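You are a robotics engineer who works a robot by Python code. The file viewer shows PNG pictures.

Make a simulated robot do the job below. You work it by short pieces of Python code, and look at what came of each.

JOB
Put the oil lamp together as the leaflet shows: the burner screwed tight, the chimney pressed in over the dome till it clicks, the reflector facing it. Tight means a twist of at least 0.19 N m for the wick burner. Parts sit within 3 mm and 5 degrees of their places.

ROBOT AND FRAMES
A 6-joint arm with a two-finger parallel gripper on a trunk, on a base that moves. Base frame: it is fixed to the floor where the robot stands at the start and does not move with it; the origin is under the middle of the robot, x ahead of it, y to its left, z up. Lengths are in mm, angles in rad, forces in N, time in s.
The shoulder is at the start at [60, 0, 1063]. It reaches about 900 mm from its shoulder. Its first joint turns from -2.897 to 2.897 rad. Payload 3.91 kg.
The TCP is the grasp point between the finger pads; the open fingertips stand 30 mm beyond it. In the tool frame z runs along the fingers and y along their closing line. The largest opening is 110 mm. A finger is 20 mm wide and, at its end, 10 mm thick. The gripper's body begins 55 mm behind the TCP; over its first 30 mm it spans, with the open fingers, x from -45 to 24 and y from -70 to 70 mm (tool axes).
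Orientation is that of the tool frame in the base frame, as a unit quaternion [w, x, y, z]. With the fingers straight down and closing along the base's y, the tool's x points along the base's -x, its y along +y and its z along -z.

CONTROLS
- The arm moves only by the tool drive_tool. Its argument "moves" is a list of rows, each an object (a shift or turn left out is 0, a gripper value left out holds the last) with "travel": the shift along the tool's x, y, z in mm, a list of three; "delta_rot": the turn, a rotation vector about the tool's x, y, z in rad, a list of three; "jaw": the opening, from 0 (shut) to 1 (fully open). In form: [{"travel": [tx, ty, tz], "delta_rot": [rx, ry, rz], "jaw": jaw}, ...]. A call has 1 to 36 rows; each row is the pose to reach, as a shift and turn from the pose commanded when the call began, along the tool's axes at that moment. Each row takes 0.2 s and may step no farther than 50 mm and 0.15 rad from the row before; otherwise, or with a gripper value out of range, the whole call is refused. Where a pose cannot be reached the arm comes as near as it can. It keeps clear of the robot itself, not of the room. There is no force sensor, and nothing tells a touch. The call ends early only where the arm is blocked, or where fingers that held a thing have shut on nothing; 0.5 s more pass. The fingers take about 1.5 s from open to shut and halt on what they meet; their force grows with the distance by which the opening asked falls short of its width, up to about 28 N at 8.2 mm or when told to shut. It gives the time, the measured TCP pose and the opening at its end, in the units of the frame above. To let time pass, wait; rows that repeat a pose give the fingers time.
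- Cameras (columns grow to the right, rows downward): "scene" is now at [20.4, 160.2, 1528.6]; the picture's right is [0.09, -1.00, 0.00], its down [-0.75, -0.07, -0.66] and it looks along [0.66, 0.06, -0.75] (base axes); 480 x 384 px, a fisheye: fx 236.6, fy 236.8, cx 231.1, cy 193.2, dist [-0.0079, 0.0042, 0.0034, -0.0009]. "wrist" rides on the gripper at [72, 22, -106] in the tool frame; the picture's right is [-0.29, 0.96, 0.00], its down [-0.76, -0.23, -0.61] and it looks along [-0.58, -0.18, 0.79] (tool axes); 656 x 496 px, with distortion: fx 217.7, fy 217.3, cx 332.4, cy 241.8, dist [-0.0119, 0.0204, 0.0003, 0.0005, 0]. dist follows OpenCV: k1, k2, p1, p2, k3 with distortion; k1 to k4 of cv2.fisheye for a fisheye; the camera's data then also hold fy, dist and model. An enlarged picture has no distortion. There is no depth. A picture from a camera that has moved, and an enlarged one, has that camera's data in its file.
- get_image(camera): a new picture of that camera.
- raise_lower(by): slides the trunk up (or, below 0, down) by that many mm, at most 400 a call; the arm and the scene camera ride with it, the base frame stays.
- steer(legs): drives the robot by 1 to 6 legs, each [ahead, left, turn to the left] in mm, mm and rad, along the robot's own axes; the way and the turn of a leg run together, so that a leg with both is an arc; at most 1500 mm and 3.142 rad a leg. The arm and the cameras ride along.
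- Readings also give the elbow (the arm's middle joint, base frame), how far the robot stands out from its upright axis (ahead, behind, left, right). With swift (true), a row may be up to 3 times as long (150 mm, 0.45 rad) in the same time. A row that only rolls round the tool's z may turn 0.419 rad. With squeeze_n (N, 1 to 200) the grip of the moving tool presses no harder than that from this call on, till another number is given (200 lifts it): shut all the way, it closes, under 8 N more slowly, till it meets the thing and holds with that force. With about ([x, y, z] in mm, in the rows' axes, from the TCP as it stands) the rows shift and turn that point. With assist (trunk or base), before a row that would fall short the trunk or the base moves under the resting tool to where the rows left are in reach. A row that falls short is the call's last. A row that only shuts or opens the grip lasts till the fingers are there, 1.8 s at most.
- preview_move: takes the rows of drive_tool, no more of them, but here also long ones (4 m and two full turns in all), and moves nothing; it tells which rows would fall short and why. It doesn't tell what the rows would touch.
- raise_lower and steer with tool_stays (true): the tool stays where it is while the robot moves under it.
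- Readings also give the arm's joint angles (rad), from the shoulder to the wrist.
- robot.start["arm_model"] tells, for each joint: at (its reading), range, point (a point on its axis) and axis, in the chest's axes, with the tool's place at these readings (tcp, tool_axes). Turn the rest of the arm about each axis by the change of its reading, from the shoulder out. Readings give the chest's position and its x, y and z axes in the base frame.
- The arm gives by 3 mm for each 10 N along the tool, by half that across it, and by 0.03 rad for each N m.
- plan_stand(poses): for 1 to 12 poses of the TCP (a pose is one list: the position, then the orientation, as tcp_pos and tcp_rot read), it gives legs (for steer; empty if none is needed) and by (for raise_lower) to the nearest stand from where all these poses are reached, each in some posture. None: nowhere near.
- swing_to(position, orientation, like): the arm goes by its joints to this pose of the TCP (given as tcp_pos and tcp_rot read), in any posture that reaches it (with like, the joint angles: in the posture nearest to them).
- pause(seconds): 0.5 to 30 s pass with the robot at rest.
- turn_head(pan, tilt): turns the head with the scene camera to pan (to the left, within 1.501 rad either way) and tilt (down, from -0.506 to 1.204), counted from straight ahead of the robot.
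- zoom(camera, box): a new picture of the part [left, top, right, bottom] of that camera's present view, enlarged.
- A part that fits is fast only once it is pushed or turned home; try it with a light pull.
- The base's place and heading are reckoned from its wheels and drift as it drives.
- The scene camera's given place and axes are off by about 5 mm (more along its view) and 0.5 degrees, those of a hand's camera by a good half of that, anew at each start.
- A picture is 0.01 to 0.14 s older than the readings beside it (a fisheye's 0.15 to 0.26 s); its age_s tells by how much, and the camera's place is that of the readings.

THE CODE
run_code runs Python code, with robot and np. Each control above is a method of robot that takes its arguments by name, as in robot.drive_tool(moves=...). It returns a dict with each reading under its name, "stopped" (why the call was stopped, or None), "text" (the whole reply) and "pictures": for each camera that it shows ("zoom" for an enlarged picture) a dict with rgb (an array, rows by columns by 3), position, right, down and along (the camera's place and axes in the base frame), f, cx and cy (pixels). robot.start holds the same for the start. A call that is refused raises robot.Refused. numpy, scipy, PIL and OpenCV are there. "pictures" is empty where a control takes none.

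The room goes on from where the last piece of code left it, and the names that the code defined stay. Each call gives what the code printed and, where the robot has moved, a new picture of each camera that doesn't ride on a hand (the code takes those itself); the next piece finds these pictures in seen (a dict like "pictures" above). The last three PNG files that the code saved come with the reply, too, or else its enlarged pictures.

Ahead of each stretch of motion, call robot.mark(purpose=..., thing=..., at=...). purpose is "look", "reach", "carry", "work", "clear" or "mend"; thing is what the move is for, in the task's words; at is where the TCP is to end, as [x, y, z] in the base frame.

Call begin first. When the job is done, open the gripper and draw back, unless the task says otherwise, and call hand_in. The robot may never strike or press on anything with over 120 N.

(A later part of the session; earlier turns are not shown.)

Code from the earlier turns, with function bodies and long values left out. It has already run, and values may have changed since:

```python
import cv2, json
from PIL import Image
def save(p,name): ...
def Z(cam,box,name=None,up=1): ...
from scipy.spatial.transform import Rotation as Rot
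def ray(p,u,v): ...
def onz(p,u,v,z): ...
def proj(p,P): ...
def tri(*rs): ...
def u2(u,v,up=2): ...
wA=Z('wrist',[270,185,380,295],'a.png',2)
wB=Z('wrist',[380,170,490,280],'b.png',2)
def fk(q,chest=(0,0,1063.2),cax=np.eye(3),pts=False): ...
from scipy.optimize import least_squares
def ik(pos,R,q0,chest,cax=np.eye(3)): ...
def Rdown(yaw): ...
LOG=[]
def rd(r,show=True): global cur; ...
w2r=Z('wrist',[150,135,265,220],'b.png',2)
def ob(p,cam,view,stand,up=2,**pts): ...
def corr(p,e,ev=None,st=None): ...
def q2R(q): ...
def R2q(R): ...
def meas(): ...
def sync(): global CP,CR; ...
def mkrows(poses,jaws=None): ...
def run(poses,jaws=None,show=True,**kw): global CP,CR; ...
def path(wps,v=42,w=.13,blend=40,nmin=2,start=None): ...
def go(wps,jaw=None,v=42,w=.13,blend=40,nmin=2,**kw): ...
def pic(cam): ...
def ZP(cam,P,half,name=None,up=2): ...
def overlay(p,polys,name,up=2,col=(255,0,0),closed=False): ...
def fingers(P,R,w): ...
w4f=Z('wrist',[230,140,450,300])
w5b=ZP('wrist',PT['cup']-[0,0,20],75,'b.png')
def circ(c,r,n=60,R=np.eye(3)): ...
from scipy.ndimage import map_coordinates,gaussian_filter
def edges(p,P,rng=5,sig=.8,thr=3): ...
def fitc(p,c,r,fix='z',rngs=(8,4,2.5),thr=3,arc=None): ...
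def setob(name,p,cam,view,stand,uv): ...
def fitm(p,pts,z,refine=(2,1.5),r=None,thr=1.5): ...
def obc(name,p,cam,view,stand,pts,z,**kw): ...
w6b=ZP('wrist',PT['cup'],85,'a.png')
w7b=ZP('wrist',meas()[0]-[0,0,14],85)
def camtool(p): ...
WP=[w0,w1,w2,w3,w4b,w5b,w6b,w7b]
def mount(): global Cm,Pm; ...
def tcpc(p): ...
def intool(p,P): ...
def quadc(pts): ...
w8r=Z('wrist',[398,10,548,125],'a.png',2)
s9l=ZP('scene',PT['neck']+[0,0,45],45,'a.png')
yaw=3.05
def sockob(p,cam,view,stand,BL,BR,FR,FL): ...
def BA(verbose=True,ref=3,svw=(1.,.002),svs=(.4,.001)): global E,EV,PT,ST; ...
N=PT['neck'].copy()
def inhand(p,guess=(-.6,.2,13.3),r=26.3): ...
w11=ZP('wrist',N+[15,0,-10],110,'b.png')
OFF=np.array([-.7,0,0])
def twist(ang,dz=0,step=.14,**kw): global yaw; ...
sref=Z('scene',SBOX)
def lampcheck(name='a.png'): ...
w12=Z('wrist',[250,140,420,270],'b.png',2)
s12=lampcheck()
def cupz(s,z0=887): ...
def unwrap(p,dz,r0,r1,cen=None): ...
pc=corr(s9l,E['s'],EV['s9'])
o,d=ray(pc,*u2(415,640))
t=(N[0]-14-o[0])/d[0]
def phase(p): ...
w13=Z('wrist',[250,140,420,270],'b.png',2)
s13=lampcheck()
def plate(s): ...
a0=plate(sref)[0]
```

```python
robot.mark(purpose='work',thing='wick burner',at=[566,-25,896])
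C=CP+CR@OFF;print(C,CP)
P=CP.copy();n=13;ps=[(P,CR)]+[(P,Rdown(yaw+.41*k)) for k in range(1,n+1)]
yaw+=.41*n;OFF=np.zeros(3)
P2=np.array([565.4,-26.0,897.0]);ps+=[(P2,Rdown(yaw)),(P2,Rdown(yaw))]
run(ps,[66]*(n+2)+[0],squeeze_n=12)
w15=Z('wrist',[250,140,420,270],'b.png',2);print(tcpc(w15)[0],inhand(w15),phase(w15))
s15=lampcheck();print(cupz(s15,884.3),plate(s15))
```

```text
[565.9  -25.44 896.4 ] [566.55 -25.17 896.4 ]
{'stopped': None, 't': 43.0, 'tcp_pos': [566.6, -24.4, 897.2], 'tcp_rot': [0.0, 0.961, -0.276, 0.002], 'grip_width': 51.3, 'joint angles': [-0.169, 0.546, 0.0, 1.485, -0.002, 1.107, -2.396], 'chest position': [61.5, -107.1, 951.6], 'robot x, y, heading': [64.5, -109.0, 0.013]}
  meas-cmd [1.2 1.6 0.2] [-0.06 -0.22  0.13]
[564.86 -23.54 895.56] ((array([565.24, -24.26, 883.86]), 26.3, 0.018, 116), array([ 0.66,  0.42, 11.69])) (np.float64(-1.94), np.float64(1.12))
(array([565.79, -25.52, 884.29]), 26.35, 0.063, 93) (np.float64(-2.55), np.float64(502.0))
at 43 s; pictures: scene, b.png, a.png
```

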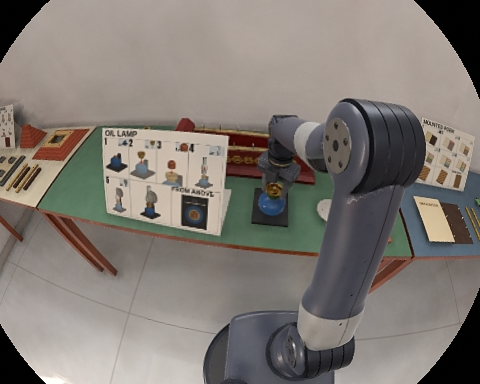

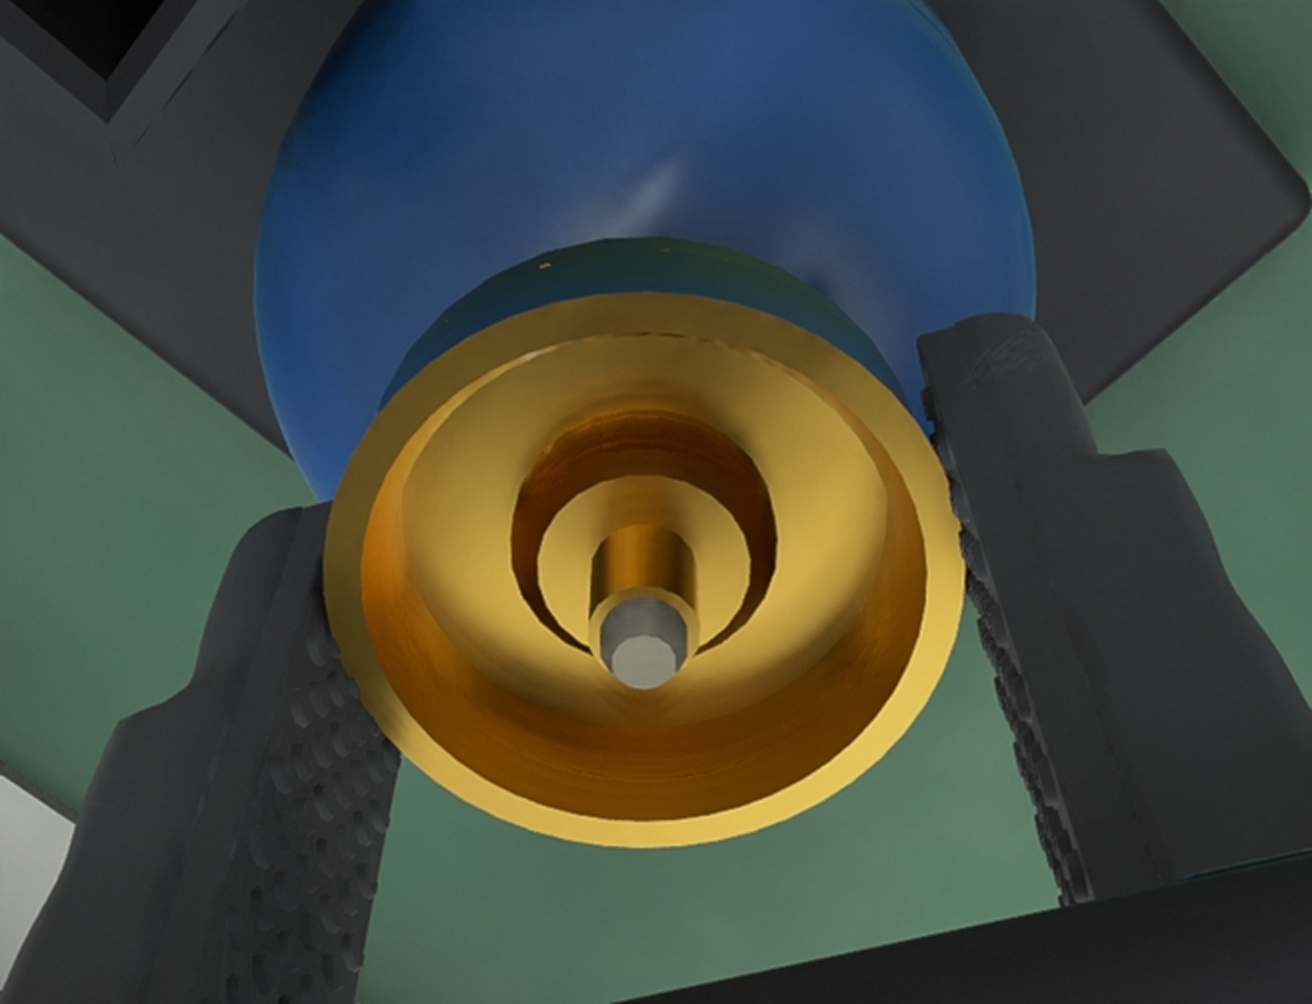

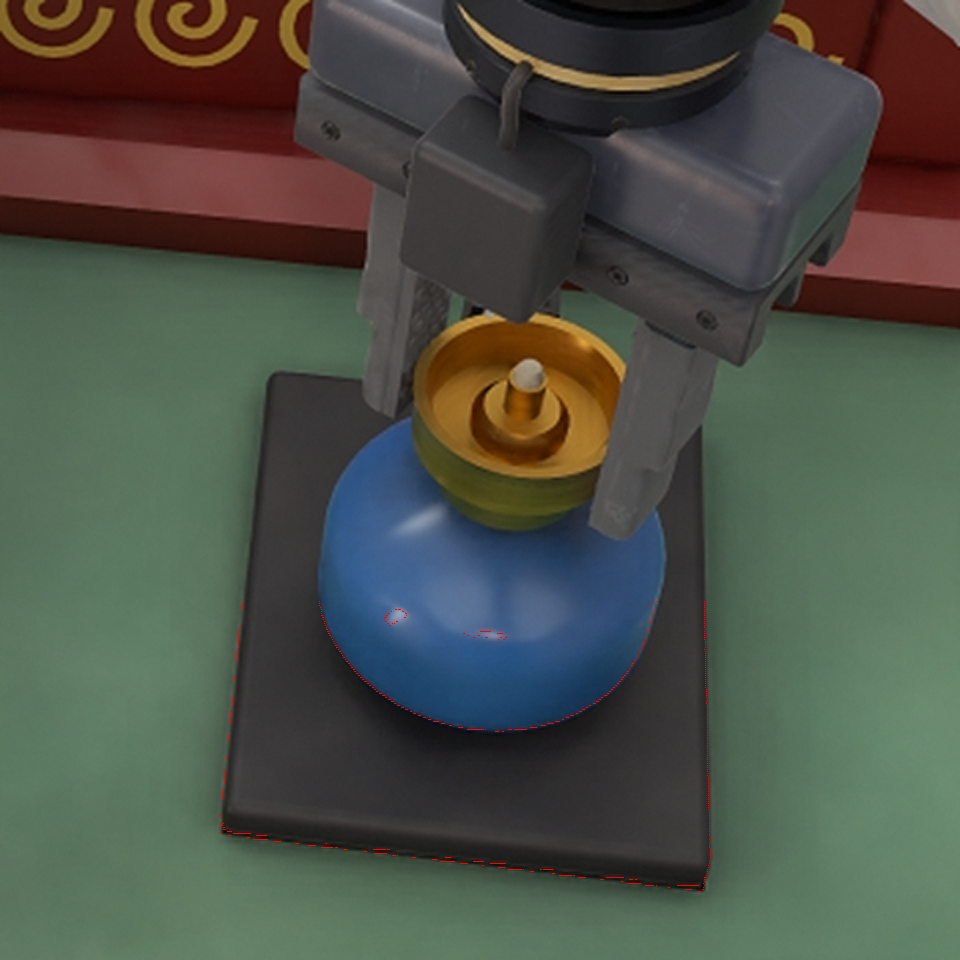

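```python
OFF=np.array([.8,0,0]);G=np.array([.66,.42,11.7])
def inhand(p,guess=None,r=26.3):
    T,R=tcpc(p);res=fitc(corr(p,E['w']),T+R@G,r,fix='r',rngs=(5,3,1.5),thr=1.5);return res,intool(p,res[0])
ph0=phase(w15)[0]
for i in range(10):
    twist(.49,dz=-2 if i==0 else -.18,step=.13,show=False)
    w16=Z('wrist',[250,140,420,270],'b.png',2);s16=lampcheck()
    G=inhand(w16)[1];ph=phase(w16);pl=plate(s16);T,R=tcpc(w16)
    print(cur['joint angles'][6],T,np.degrees(Rot.from_matrix(R@CR.T).as_rotvec()),G,np.array(ph),np.array(pl),cupz(s16,884)[0])
    if abs(pl[0]-a0)>1 or (abs(ph[0]-ph0)>2 and ph[1]>.5) or cur['stopped']: break
```

```text
-1.906 [565.28 -23.12 896.62] [-0.13 -0.25  0.16] [ 0.66  0.42 11.52] [-0.7   1.13] [ -2.54 501.9 ] [565.83 -25.28 883.92]
-1.426 [567.29 -24.01 896.3 ] [ 0.16 -0.11  0.22] [-0.02  0.45 10.55] [-3.49  1.16] [ -2.51 501.9 ] [565.81 -25.37 883.92]
-0.932 [566.05 -23.61 894.82] [ 0.14 -0.35  0.18] [-0.17  0.39 10.58] [-3.33  1.27] [ -2.57 502.  ] [565.83 -25.28 883.73]
-0.443 [567.18 -24.66 893.04] [ 0.12 -0.02  0.18] [-0.47  0.43 10.51] [-3.35  1.12] [ -2.59 501.9 ] [565.84 -25.23 883.54]
0.047 [566.68 -24.26 895.94] [ 0.06 -0.07 -0.02] [-0.51  0.42 10.42] [-5.22  1.16] [ -2.59 501.9 ] [565.83 -25.27 883.35]
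at 49 s; pictures: scene, b.png, a.png
```

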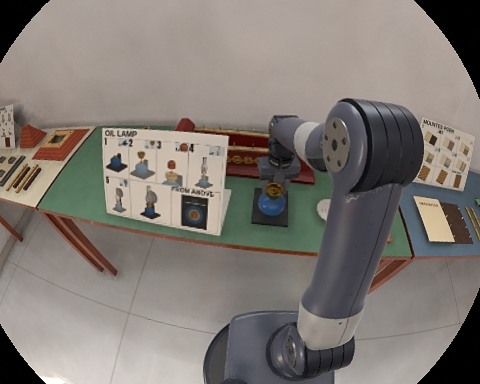

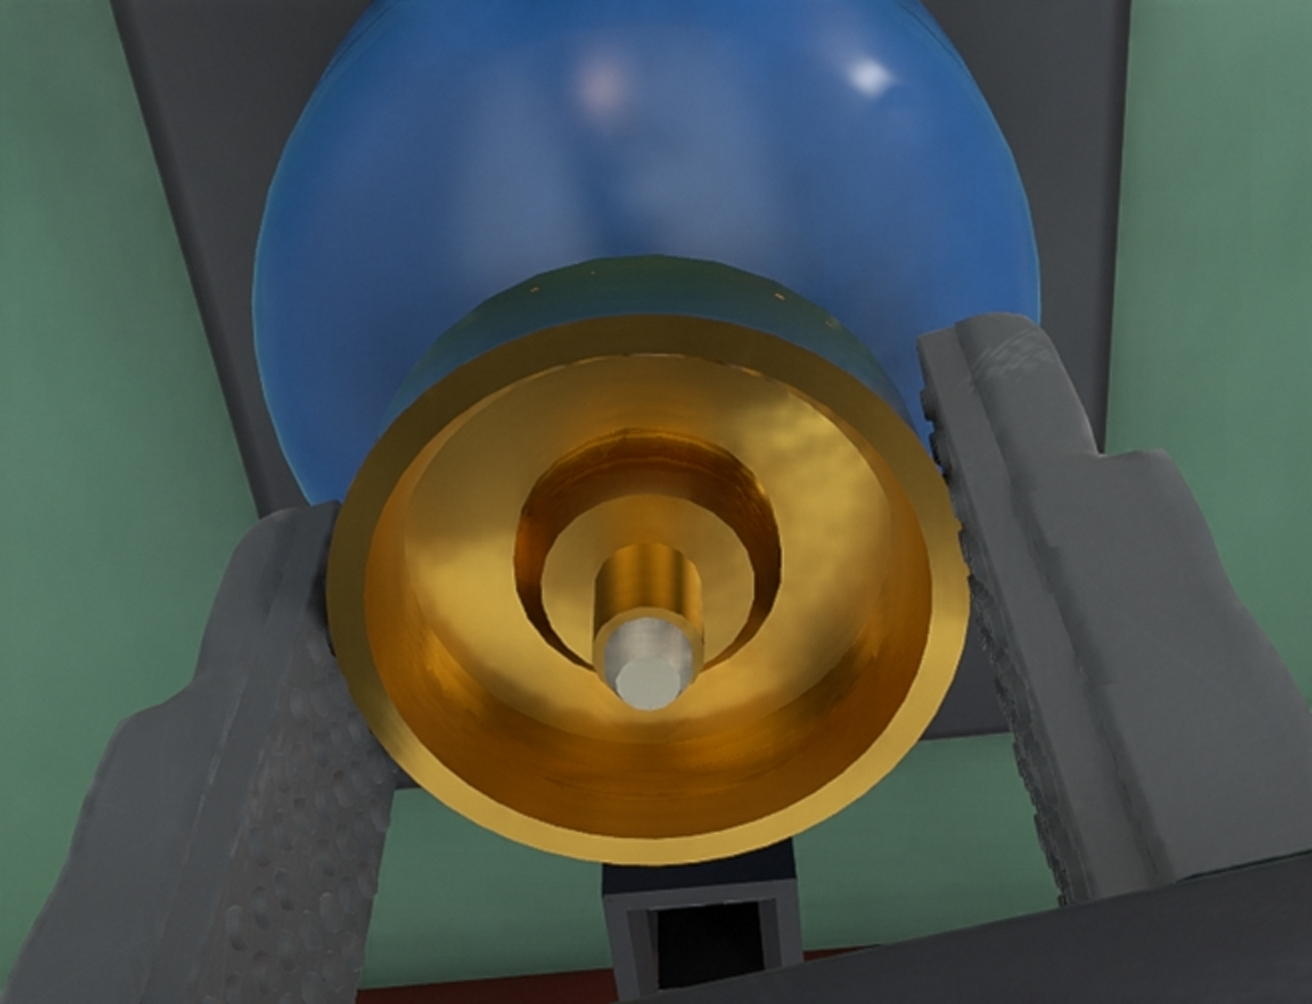

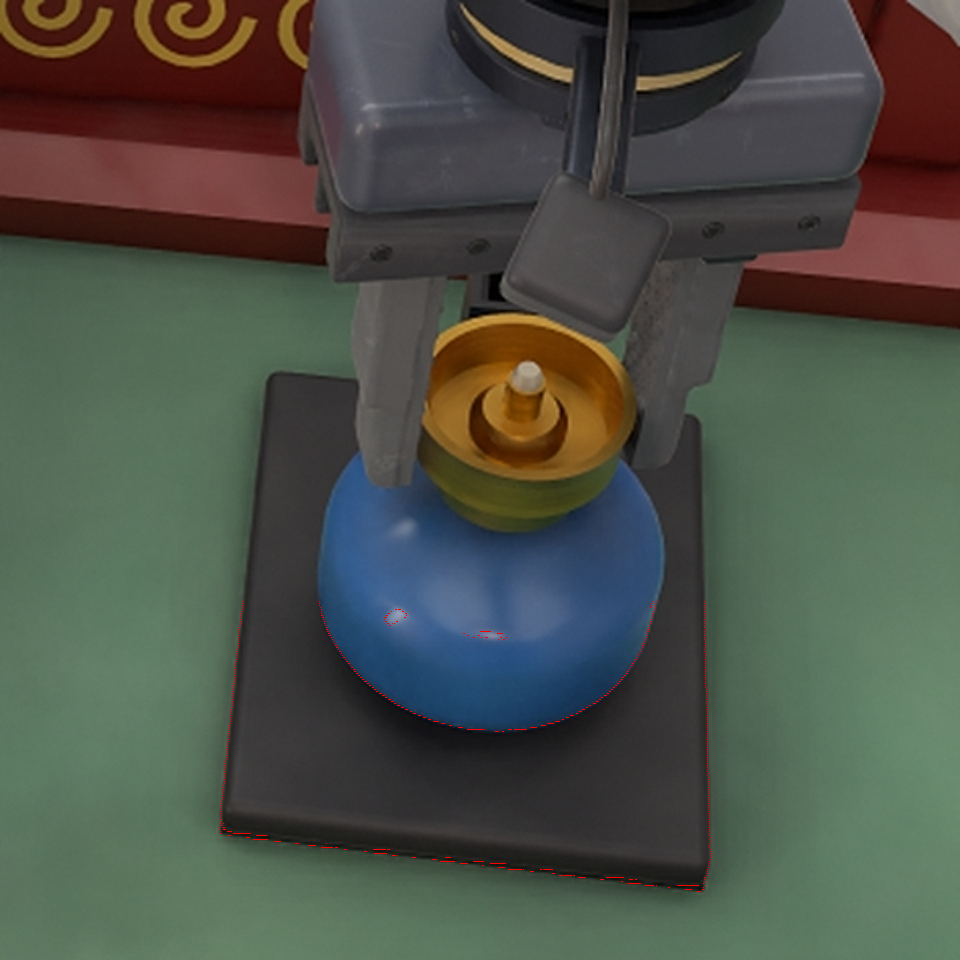

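```python
OFF=np.array([0.,0,0]);php=ph[0]
for i in range(5):
    twist(.49,dz=-.15,step=.13,show=False)
    w16=Z('wrist',[250,140,420,270],'b.png',2);s16=lampcheck()
    G=inhand(w16)[1];ph=phase(w16);pl=plate(s16);T,R=tcpc(w16)
    print(cur['joint angles'][6],T,np.degrees(Rot.from_matrix(R@CR.T).as_rotvec()),G,np.array(ph),np.array(pl),cupz(s16,883.3)[0])
    d=(ph[0]-php+5.625)%11.25-5.625;php=ph[0]
    if abs(pl[0]-a0)>1 or (abs(d)>2.2 and ph[1]>.5) or cur['stopped']: break
```

```text
0.536 [566.87 -24.74 894.07] [ 0.07 -0.54  0.11] [-0.66  0.49 10.26] [-5.15  1.29] [ -2.55 501.9 ] [565.84 -25.2  883.25]
1.03 [566.19 -24.68 894.05] [-0.1  -0.3   0.06] [-0.7   0.44 10.25] [-5.15  1.07] [ -2.5 501.9] [565.83 -25.3  883.05]
1.517 [566.07 -25.5  893.56] [-0.25 -0.31  0.38] [-0.71  0.45 10.3 ] [5.4  1.32] [ -2.57 501.9 ] [565.79 -25.51 883.05]
2.004 [566.43 -23.8  894.49] [ 0.04 -0.04  0.26] [-0.64  0.45 10.17] [-5.38  1.24] [ -2.56 501.9 ] [565.82 -25.34 882.85]
2.499 [566.41 -23.98 893.44] [-0.11  0.    0.24] [-0.68  0.4  10.18] [-3.64  0.83] [ -2.55 501.8 ] [565.82 -25.34 882.4 ]
at 55 s; pictures: scene, b.png, a.png
```

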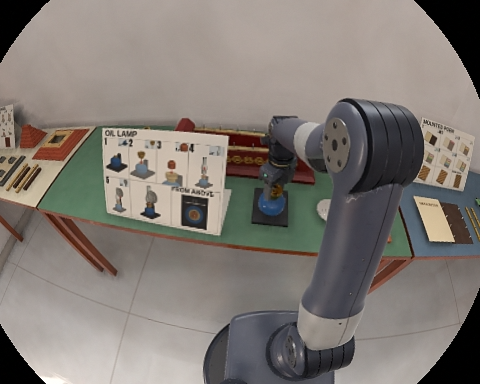

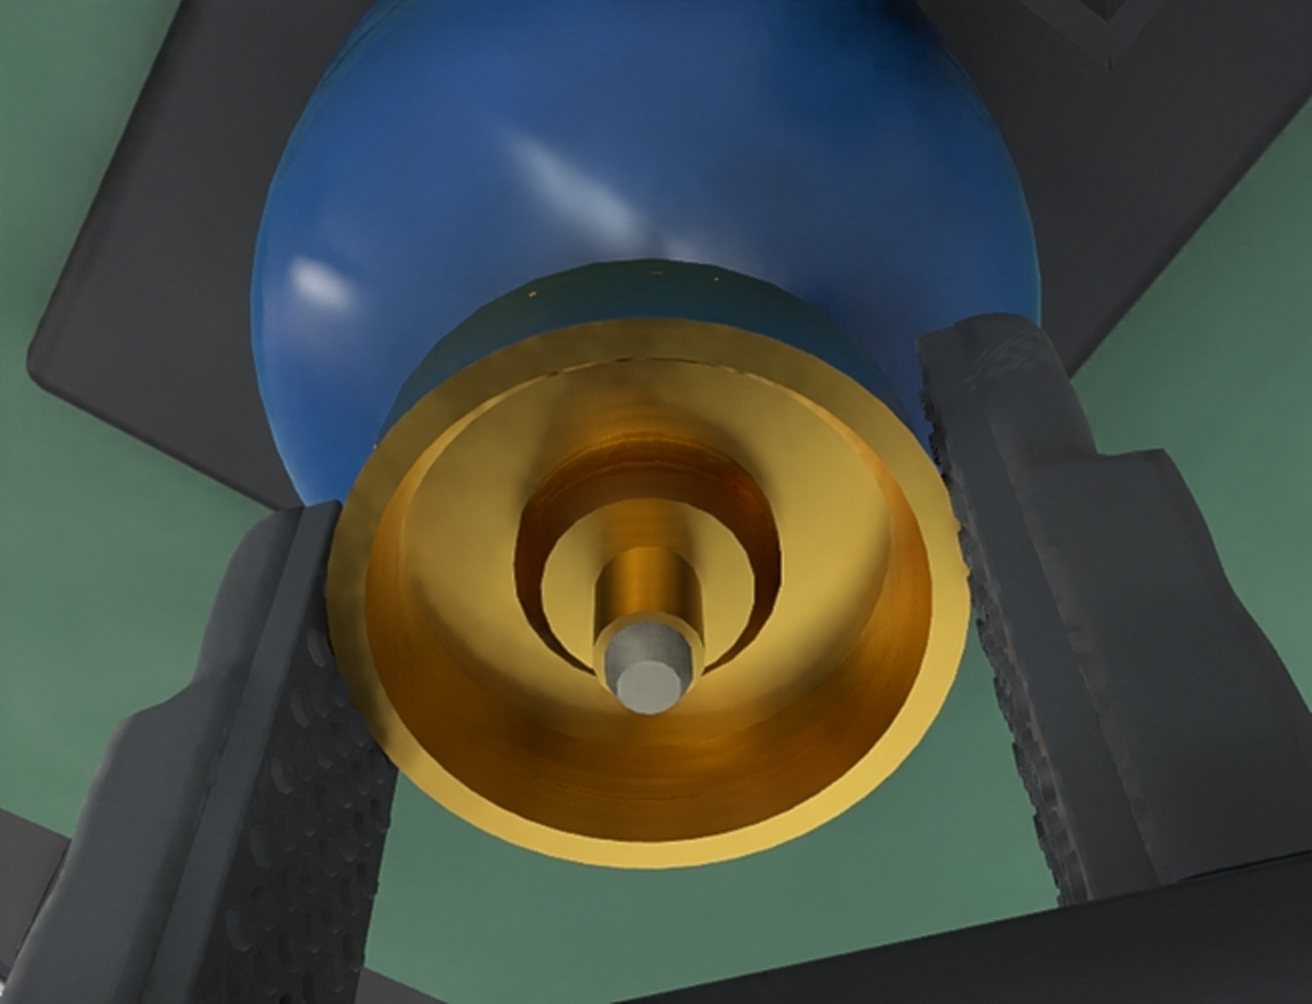

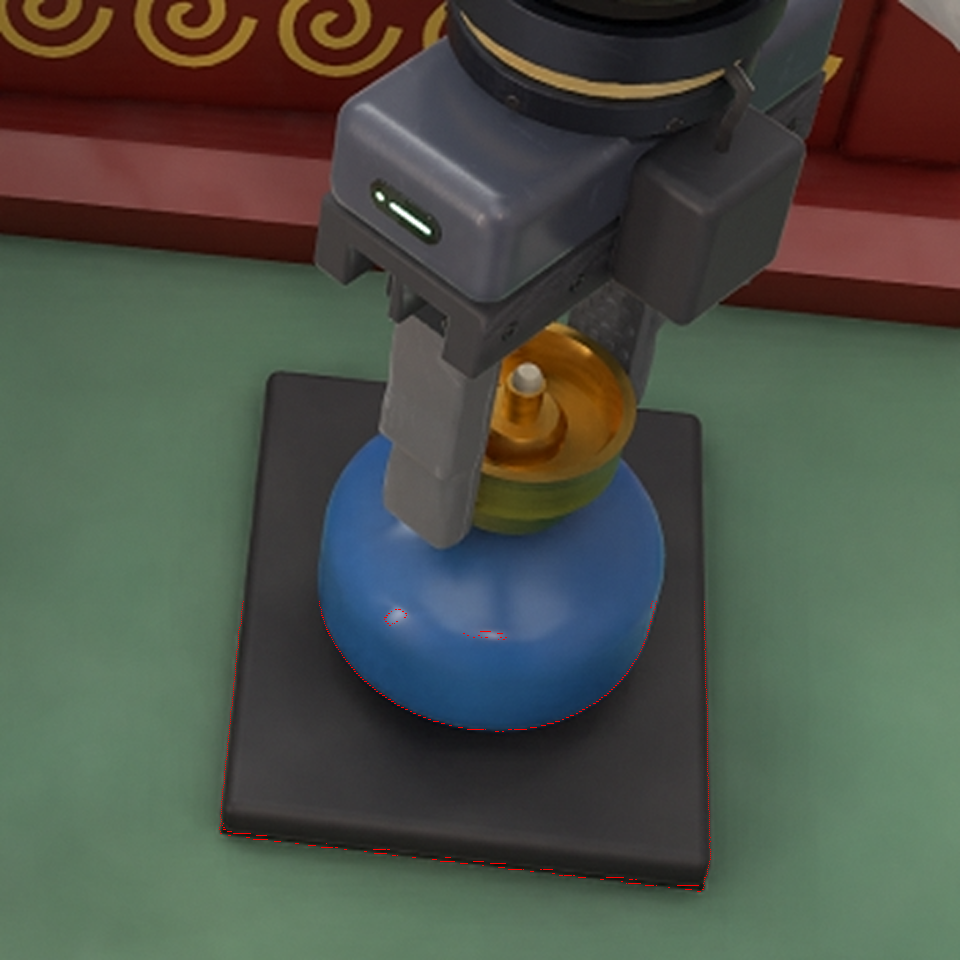

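```python
def step(a,dz=-.15,**kw):
    global G,php,w16,s16,ph,pl
    twist(a,dz=dz,step=.13,show=False,**kw)
    w16=Z('wrist',[250,140,420,270],'b.png',2);s16=lampcheck();HIST.append((w16,s16))
    G=inhand(w16)[1];ph=phase(w16);pl=plate(s16);T,R=tcpc(w16)
    print(cur['joint angles'][6],T,np.degrees(Rot.from_matrix(R@CR.T).as_rotvec()),G,np.array(ph),np.array(pl),cupz(s16,882.5)[0],cur['stopped'])
    d=(ph[0]-php+5.625)%11.25-5.625;php=ph[0]
    return abs(pl[0]-a0)>1 or (abs(d)>2.4 and ph[1]>.5) or cur['stopped']
HIST=[(w16,s16)]
step(.45)
```

```text
2.948 [566.73 -24.   893.24] [-0.1  -0.25  0.09] [-0.69  0.43 10.07] [-5.38  1.24] [ -2.58 501.9 ] [565.84 -25.23 882.44] None
at 56 s; pictures: scene, b.png, a.png
```

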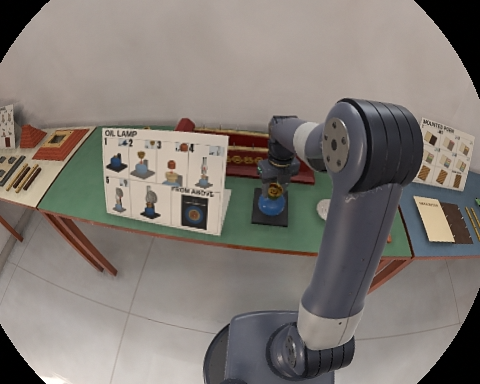

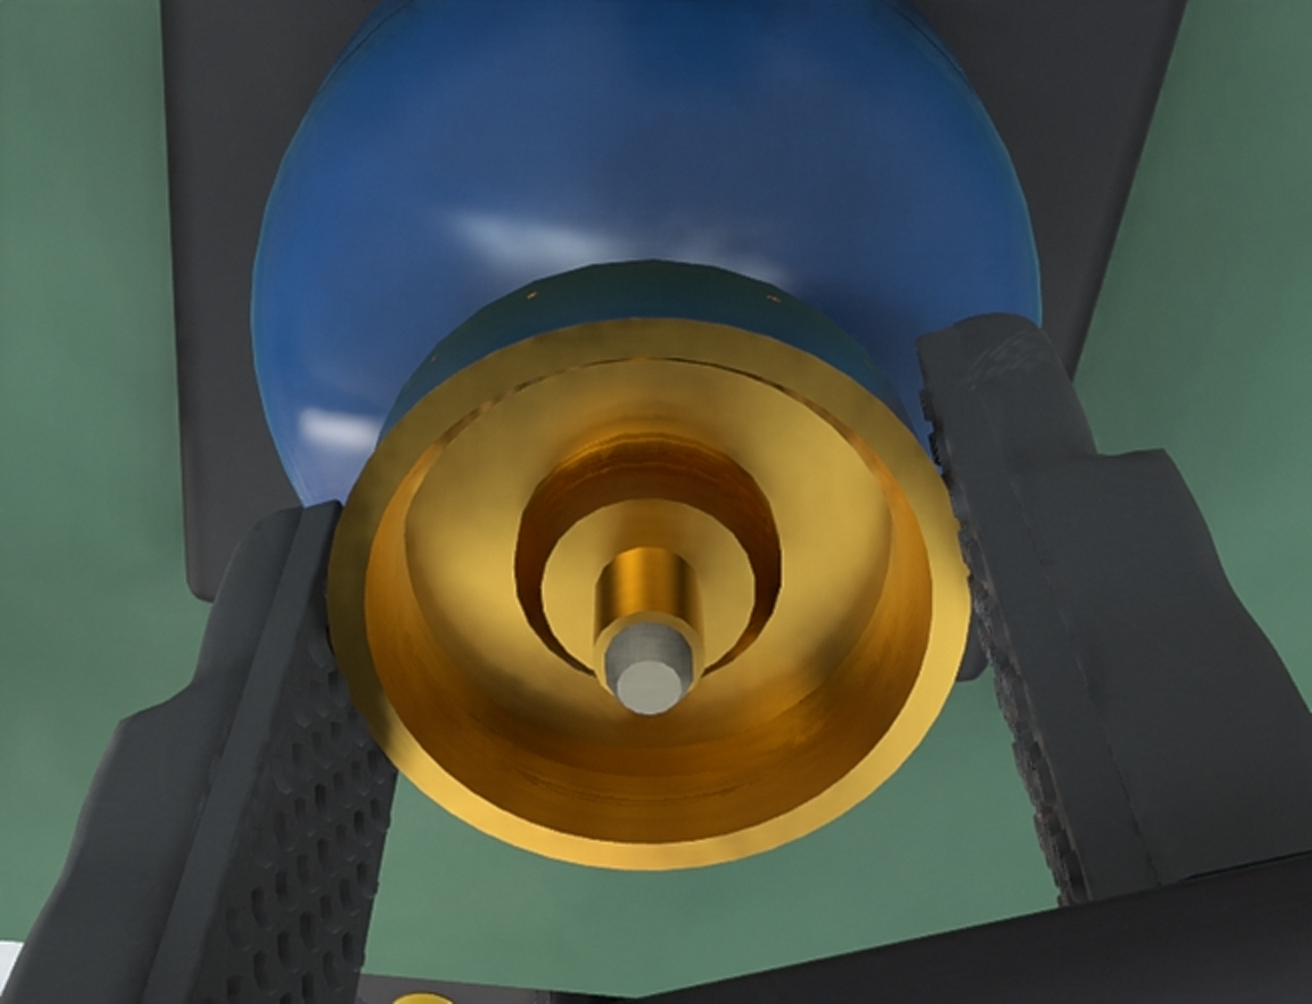

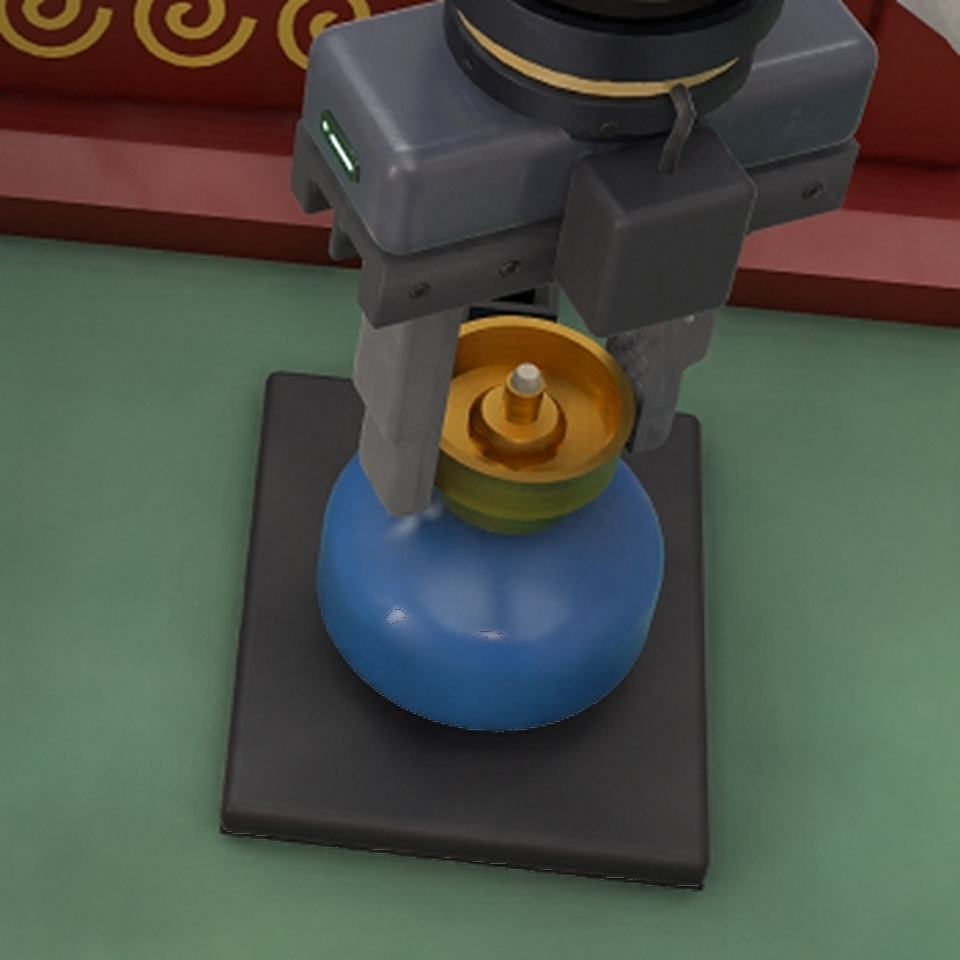

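```python
print(CP)
robot.mark(purpose='work',thing='wick burner',at=[566,-25,893])
P=CP.copy();n=10;ps=[(P,CR)]+[(P,Rdown(yaw+.41*k)) for k in range(1,n+1)]
yaw+=.41*n
P2=np.array([565.9,-26.2,894.5]);ps+=[(P2,Rdown(yaw)),(P2,Rdown(yaw))]
run(ps,[66]*(n+2)+[0],squeeze_n=12)
G=np.array([0,.4,11.]);w16=Z('wrist',[250,140,420,270]);G=inhand(w16)[1];php=phase(w16)[0];print(G,php);HIST=[(w16,None)]
for i in range(8):
    if step(.49,dz=-1.8 if i==0 else -.15): break
```

```text
[566.87 -26.32 893.38]
{'stopped': None, 't': 60.4, 'tcp_pos': [567.0, -25.0, 894.8], 'tcp_rot': [0.001, -0.618, 0.786, 0.0], 'grip_width': 50.9, 'joint angles': [-0.168, 0.553, 0.0, 1.482, -0.002, 1.105, -1.148], 'chest position': [61.8, -107.3, 951.6], 'robot x, y, heading': [64.6, -109.1, 0.013]}
  meas-cmd [1.1 1.2 0.3] [ 0.07 -0.09  0.15]
[-1.05  0.37 10.86] 5.39
-0.663 [565.57 -24.29 892.76] [-0.12 -0.16  0.38] [-1.06  0.4  10.8 ] [-5.54  0.91] [ -2.56 501.9 ] [565.82 -25.36 882.22] None
-0.175 [565.06 -25.12 893.4 ] [-0.03 -0.18  0.27] [-1.15  0.43 10.79] [-5.52  1.1 ] [ -2.59 501.9 ] [565.82 -25.33 882.18] None
0.319 [563.69 -24.39 892.76] [-0.22 -0.15  0.29] [-2.17  0.44  9.99] [5.1  1.27] [ -2.51 501.9 ] [565.85 -25.14 882.06] None
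0.799 [566.   -25.32 891.27] [-0.03 -0.1   0.51] [-1.52  0.42  9.52] [0.31 0.92] [ -2.59 501.8 ] [565.82 -25.33 881.97] None
at 65 s; pictures: scene, b.png, a.png
```

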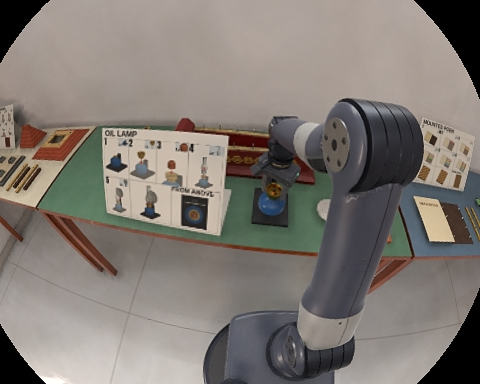

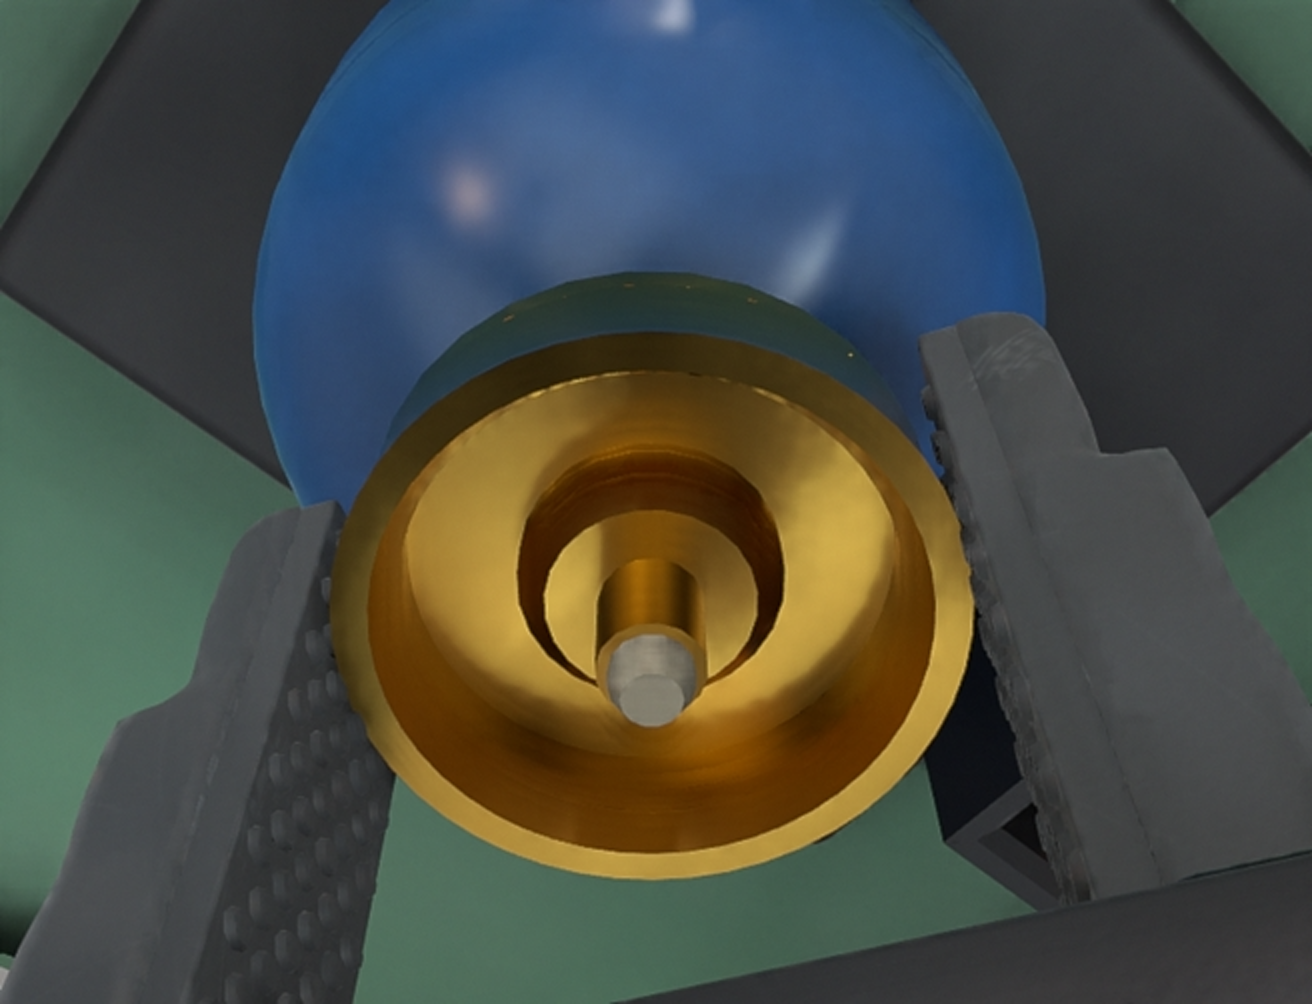

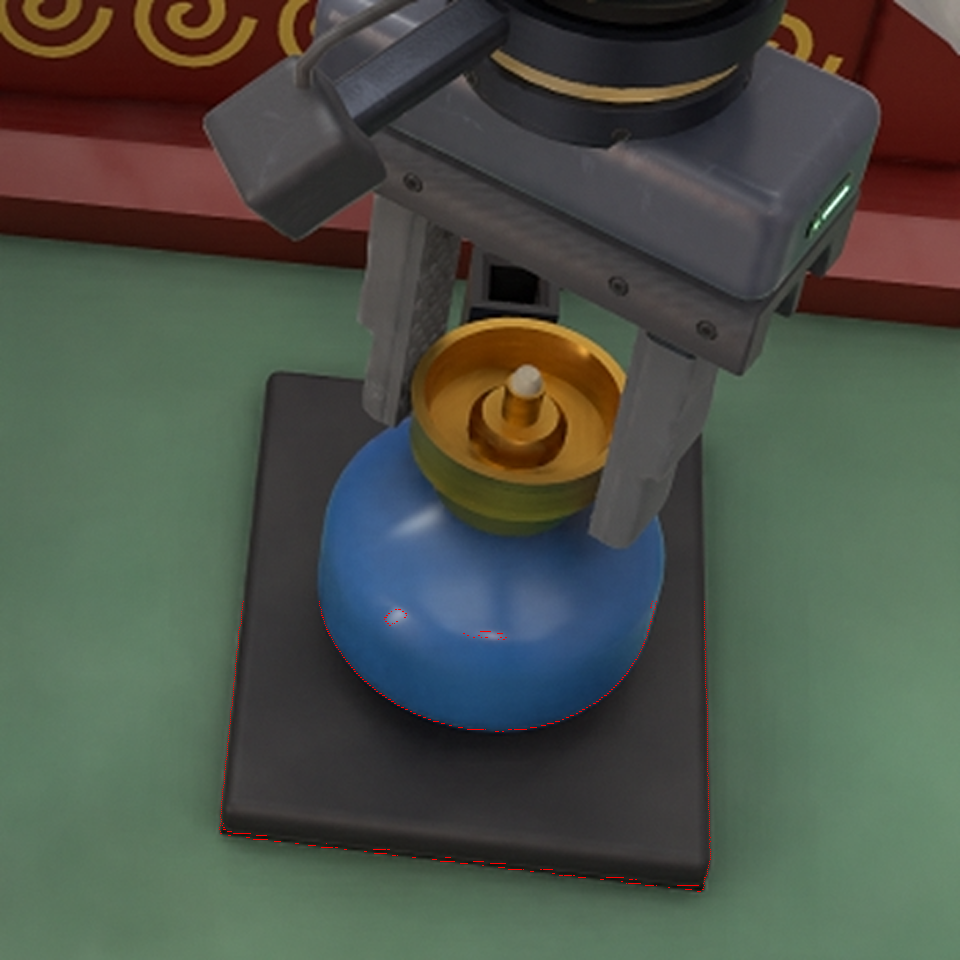

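```python
ang=np.radians(-2.52);RL=Rot.from_euler('z',ang).as_matrix()
def trueyaw(p):
    pc=corr(p,E['w']);out=[]
    c=inhand(p)[0][0];sh=np.r_[c[:2]-N[:2],0]
    for a,b in (((-55,60),(80,60)),((-55,-60),(80,-60)),((-63.5,-52),(-63.5,52))):
        P=np.array([np.r_[N[:2],790]+RL@np.r_[np.array(a)*(1-t)+np.array(b)*t,0] for t in np.linspace(0,1,90)])+sh
        e=edges(pc,P,8,thr=8)
        if len(e)<12: continue
        keep=[]
        for q in e:
            pa=p['rgb'][max(int(q[1])-4,0):int(q[1])+5,max(int(q[0])-4,0):int(q[0])+5].astype(float)
            keep.append((pa[...,1]-pa[...,0]).max()>18 and (pa[...,2]-pa[...,1]).max()<15 and (pa[...,0]-pa[...,2]).max()<15)
        e=e[keep]
        if len(e)<12: continue
        X=np.array([RL.T@onz(pc,*q,790) for q in e])
        if a[0]==b[0]: X=np.c_[X[:,1],-X[:,0]]
        s=least_squares(lambda x:X[:,1]-x[0]*(X[:,0]-X[:,0].mean())-x[1],[0,np.median(X[:,1])],loss='cauchy',f_scale=.05)
        out.append((round(np.degrees(s.x[0]),2),int((abs(s.fun)<.1).sum())))
    return out
for i,(p_,_) in enumerate(HIST):
    cy=yaw+.49*(len(HIST)-1-i);T,R=tcpc(p_);lag=np.degrees(Rot.from_matrix(R@Rdown(cy).T).as_rotvec())[2]
    print(i,round(lag,2),[(round(float(lag-a),2),n) for a,n in trueyaw(p_)])
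print([l['joint angles'][6] for l in LOG[-5:]])
```

```text
0 0.05 [(-0.13, 42)]
1 0.38 [(0.34, 25), (0.36, 34)]
2 0.27 [(0.43, 42), (0.37, 56)]
3 0.29 [(0.47, 47), (0.29, 37)]
4 0.51 [(0.42, 15), (0.54, 25), (0.58, 23)]
[-1.148, -0.663, -0.175, 0.319, 0.799]
at 65 s; pictures: none, as the robot has not moved
```

```python
robot.mark(purpose='work',thing='wick burner',at=[566,-25,892])
def lagnow():
    p_=HIST[-1][0];T,R=tcpc(p_);lag=np.degrees(Rot.from_matrix(R@Rdown(yaw).T).as_rotvec())[2]
    print(round(lag,2),[(round(float(lag-a),2),n) for a,n in trueyaw(p_)],cur['grip_width'])
def step(a,dz=0,st=.05,**kw):
    global G,php,w16,s16,ph,pl
    twist(a,dz=dz,step=st,show=False,**kw)
    w16=Z('wrist',[250,140,420,270],'b.png',2);s16=lampcheck();HIST.append((w16,s16))
    G=inhand(w16)[1];ph=phase(w16);pl=plate(s16);T,R=tcpc(w16)
    print(cur['joint angles'][6],T,np.degrees(Rot.from_matrix(R@CR.T).as_rotvec()),G,np.array(ph),np.array(pl),cupz(s16,882)[0],cur['stopped'])
step(.15,squeeze_n=24);lagnow()
```

```text
0.942 [566.3  -23.42 892.79] [ 0.11 -0.08  1.01] [-1.58  0.44  9.57] [-1.12  1.12] [ -2.57 501.9 ] [565.83 -25.3  881.99] None
1.01 [(1.08, 22), (1.17, 38)] 50.9
at 66 s; pictures: scene, b.png, a.png
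```

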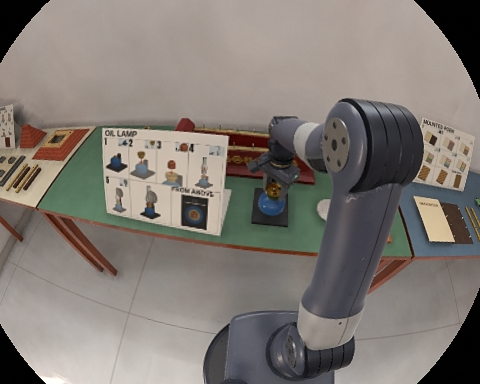

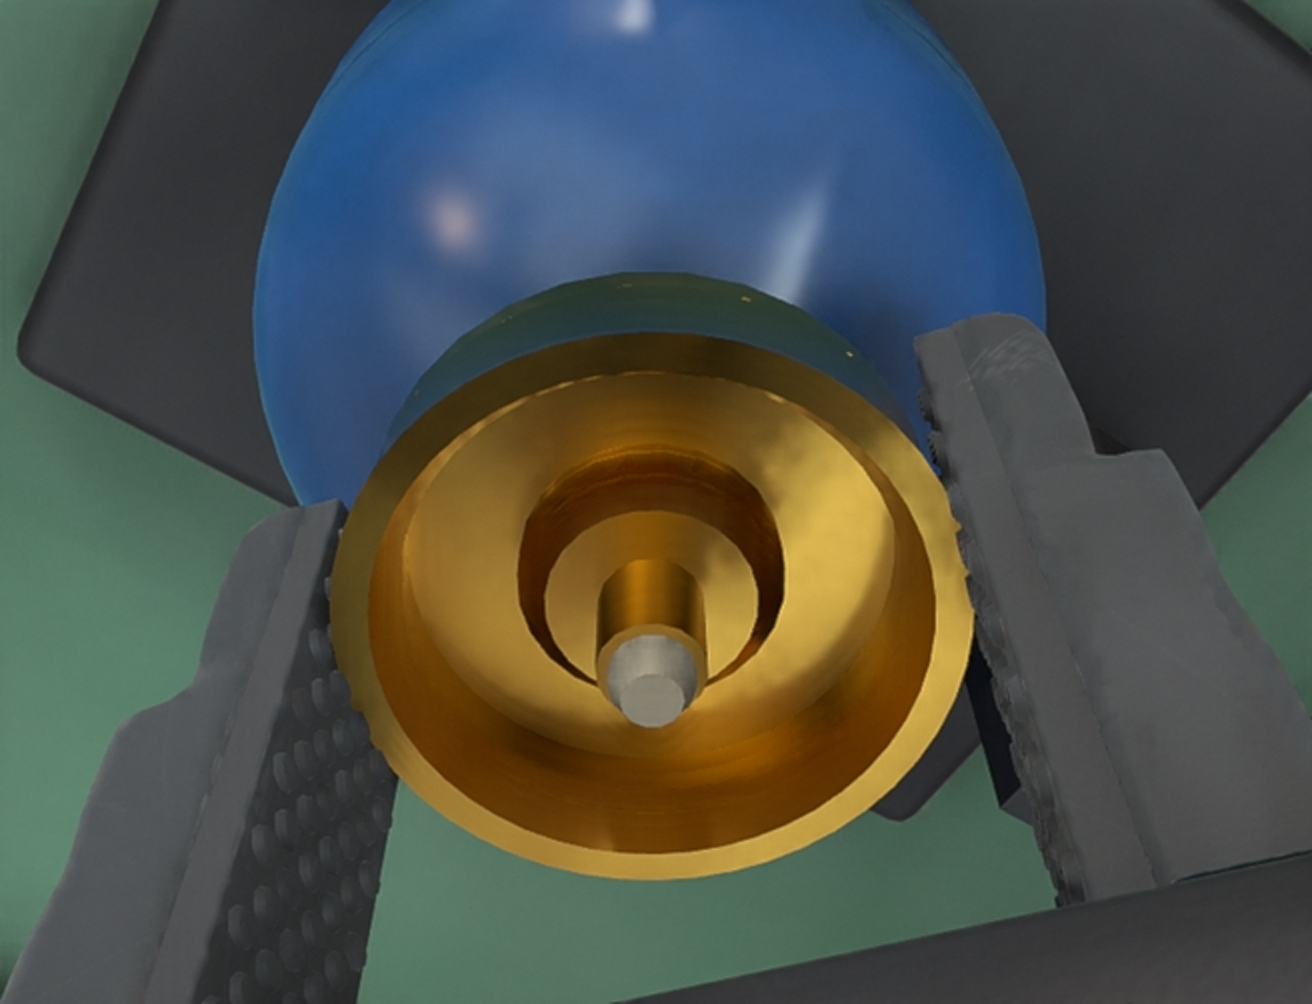

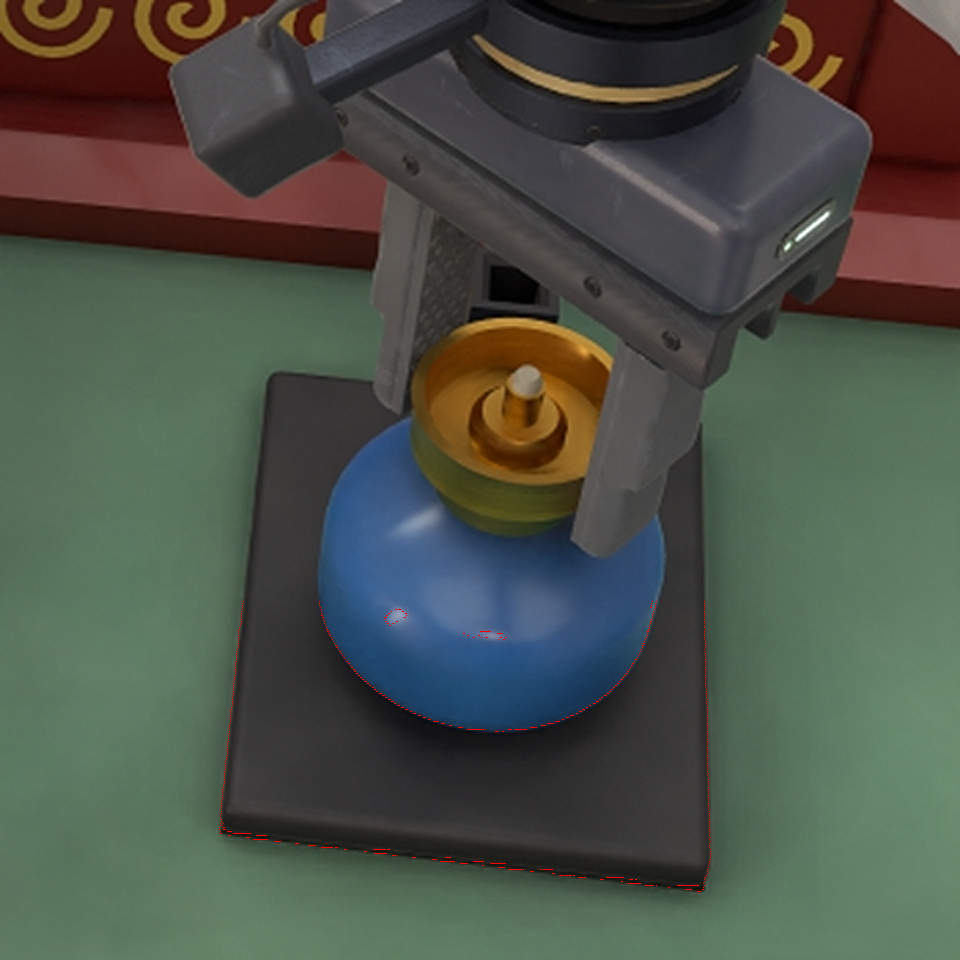

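```python
def onaxis(p,pts,ax,z0,refine=(2,1.5),thr=1.5):
    c,r_,m,n=fitm(p,pts,z0,refine=refine,thr=thr);o=p['position'];d=c-o;t=((ax[:2]-o[:2])@d[:2])/(d[:2]@d[:2]);return o+t*d,round(r_*t,2),m,n
pc=corr(w6b,E['w']);ax=fitm(pc,[(343,465),(972,465),(657,196),(657,741)],864,r=26.3)[0];print(ax)
print('inner rim',onaxis(pc,[(380,470),(936,470),(657,237),(657,714)],ax,863))
print('hub base',onaxis(pc,[(527,440),(788,450),(657,311),(560,515),(755,518)],ax,852))
print('hub top',onaxis(pc,[(553,462),(763,468),(657,374),(590,535),(725,535)],ax,860))
print('floor',onaxis(pc,[(419,410),(657,622),(500,568),(820,565),(895,420)],ax,852,refine=None))
pc=corr(w8r,E['w'],EV['w8']);D=PT['dome'];print(D)
print('dome top',onaxis(pc,[(1043,435),(1145,368),(1120,340),(1067,459)],D,806))
print('dome shoulder',onaxis(pc,[(977,450),(1115,295),(1158,345),(1025,503),(1020,345)],D,797))
print('dome foot',onaxis(pc,[(921,455),(935,395),(975,335),(945,498)],D,780,refine=None))
pc=corr(w2r,E['w'],EV['w2'],ST[1])
print('dome shoulder',onaxis(pc,[(171,520),(215,485),(336,580),(290,631),(290,517)],D,797))
print('dome foot',onaxis(pc,[(275,454),(340,477),(384,548),(375,578)],D,780,refine=None))
```

```text
[941.02 540.67 863.24]
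inner rim (array([941.03, 540.66, 863.17]), np.float64(23.24), 0.022, 119)
hub base (array([940.9 , 540.72, 852.66]), np.float64(12.01), 0.108, 61)
hub top (array([941.02, 540.67, 858.2 ]), np.float64(9.04), 0.019, 101)
floor (array([941.  , 540.68, 851.27]), np.float64(21.25), np.float64(0.08756685316152968), 5)
[ 515.51 -365.74  806.28]
dome top (array([ 515.65, -365.79,  806.02]), np.float64(9.05), 0.036, 120)
dome shoulder (array([ 515.67, -365.8 ,  797.88]), np.float64(16.25), 0.034, 120)
dome foot (array([ 515.93, -365.9 ,  779.95]), np.float64(16.74), np.float64(0.20421488105930408), 4)
dome shoulder (array([ 515.63, -365.72,  798.23]), np.float64(16.2), 0.047, 120)
dome foot (array([ 515.81, -365.68,  778.17]), np.float64(15.66), np.float64(0.12468154112873009), 4)
at 66 s; pictures: none, as the robot has not moved
```

```python
def toolray(p,u,v):
    T,R=tcpc(p);o,d=ray(corr(p,E['w']),*u2(u,v));return R.T@(o-T),R.T@d
for s_,L in((1,[(wB,(474,10),109.9),(w4f,(960,250),79.8),(w5b,(1141,494),76.1),(w6b,(921,231),51)]),(-1,[(wA,(33,275),109.9),(w4f,(270,443),79.8),(w5b,(185,762),76.1),(w6b,(349,391),51)])):
    rs=[]
    for p_,uv,w_ in L:
        o,d=toolray(p_,*uv);rs.append((o-[0,s_*w_/2,0],d))
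    print(tri(*rs),[o+d*(10-o[0])/d[0] for o,d in rs])
robot.mark(purpose='clear',thing='wick burner',at=[566,-26,950])
run([(CP,CR)],[68],show=False,squeeze_n=200)
robot.mark(purpose='reach',thing='dome',at=[516,-366,819])
yaw=0.
ps=path([((566,-26,975),Rdown(-.7)),((520,-335,960),Rdown(-.15)),((515.2,-366.5,862),Rdown(-.15))],v=44,blend=35);print(len(ps))
run(ps,[68]*4+[54]*(len(ps)-4))
w17=pic('wrist');WP.append(w17);save(w17,'c.png')
w17d=ZP('wrist',D-[0,0,5],70,'a.png')
s17d=ZP('scene',D+[0,0,20],32,'b.png')
```

```text
(array([ 9.2 ,  1.3 , 28.03]), [0.03610681328571638, 0.1235836878408891, 0.05432825394704065, 0.06870257467254083]) [array([10.  ,  0.8 , 26.22]), array([10.  ,  1.13, 26.12]), array([10.  ,  1.01, 26.28]), array([10.  ,  1.21, 26.41])]
(array([ 8.44, -0.47, 29.52]), [0.05273808377409884, 0.17728505225419347, 0.0866446477567791, 0.1009985189891327]) [array([10.  ,  1.51, 26.1 ]), array([10.  ,  0.98, 25.89]), array([10.  ,  1.16, 25.97]), array([10.  ,  0.7 , 26.28])]
13
{'stopped': None, 't': 70.0, 'tcp_pos': [515.8, -364.0, 860.4], 'tcp_rot': [0.002, 0.075, 0.997, 0.002], 'grip_width': 54.2, 'joint angles': [0.593, 0.648, 0.0, 1.45, 0.005, 1.042, -0.433], 'chest position': [60.8, -108.0, 952.8], 'robot x, y, heading': [64.5, -109.1, 0.013]}
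  meas-cmd [ 0.6  2.5 -1.6] [ 0.21 -0.25 -0.01]
at 70 s; pictures: scene, c.png, a.png, b.png
```

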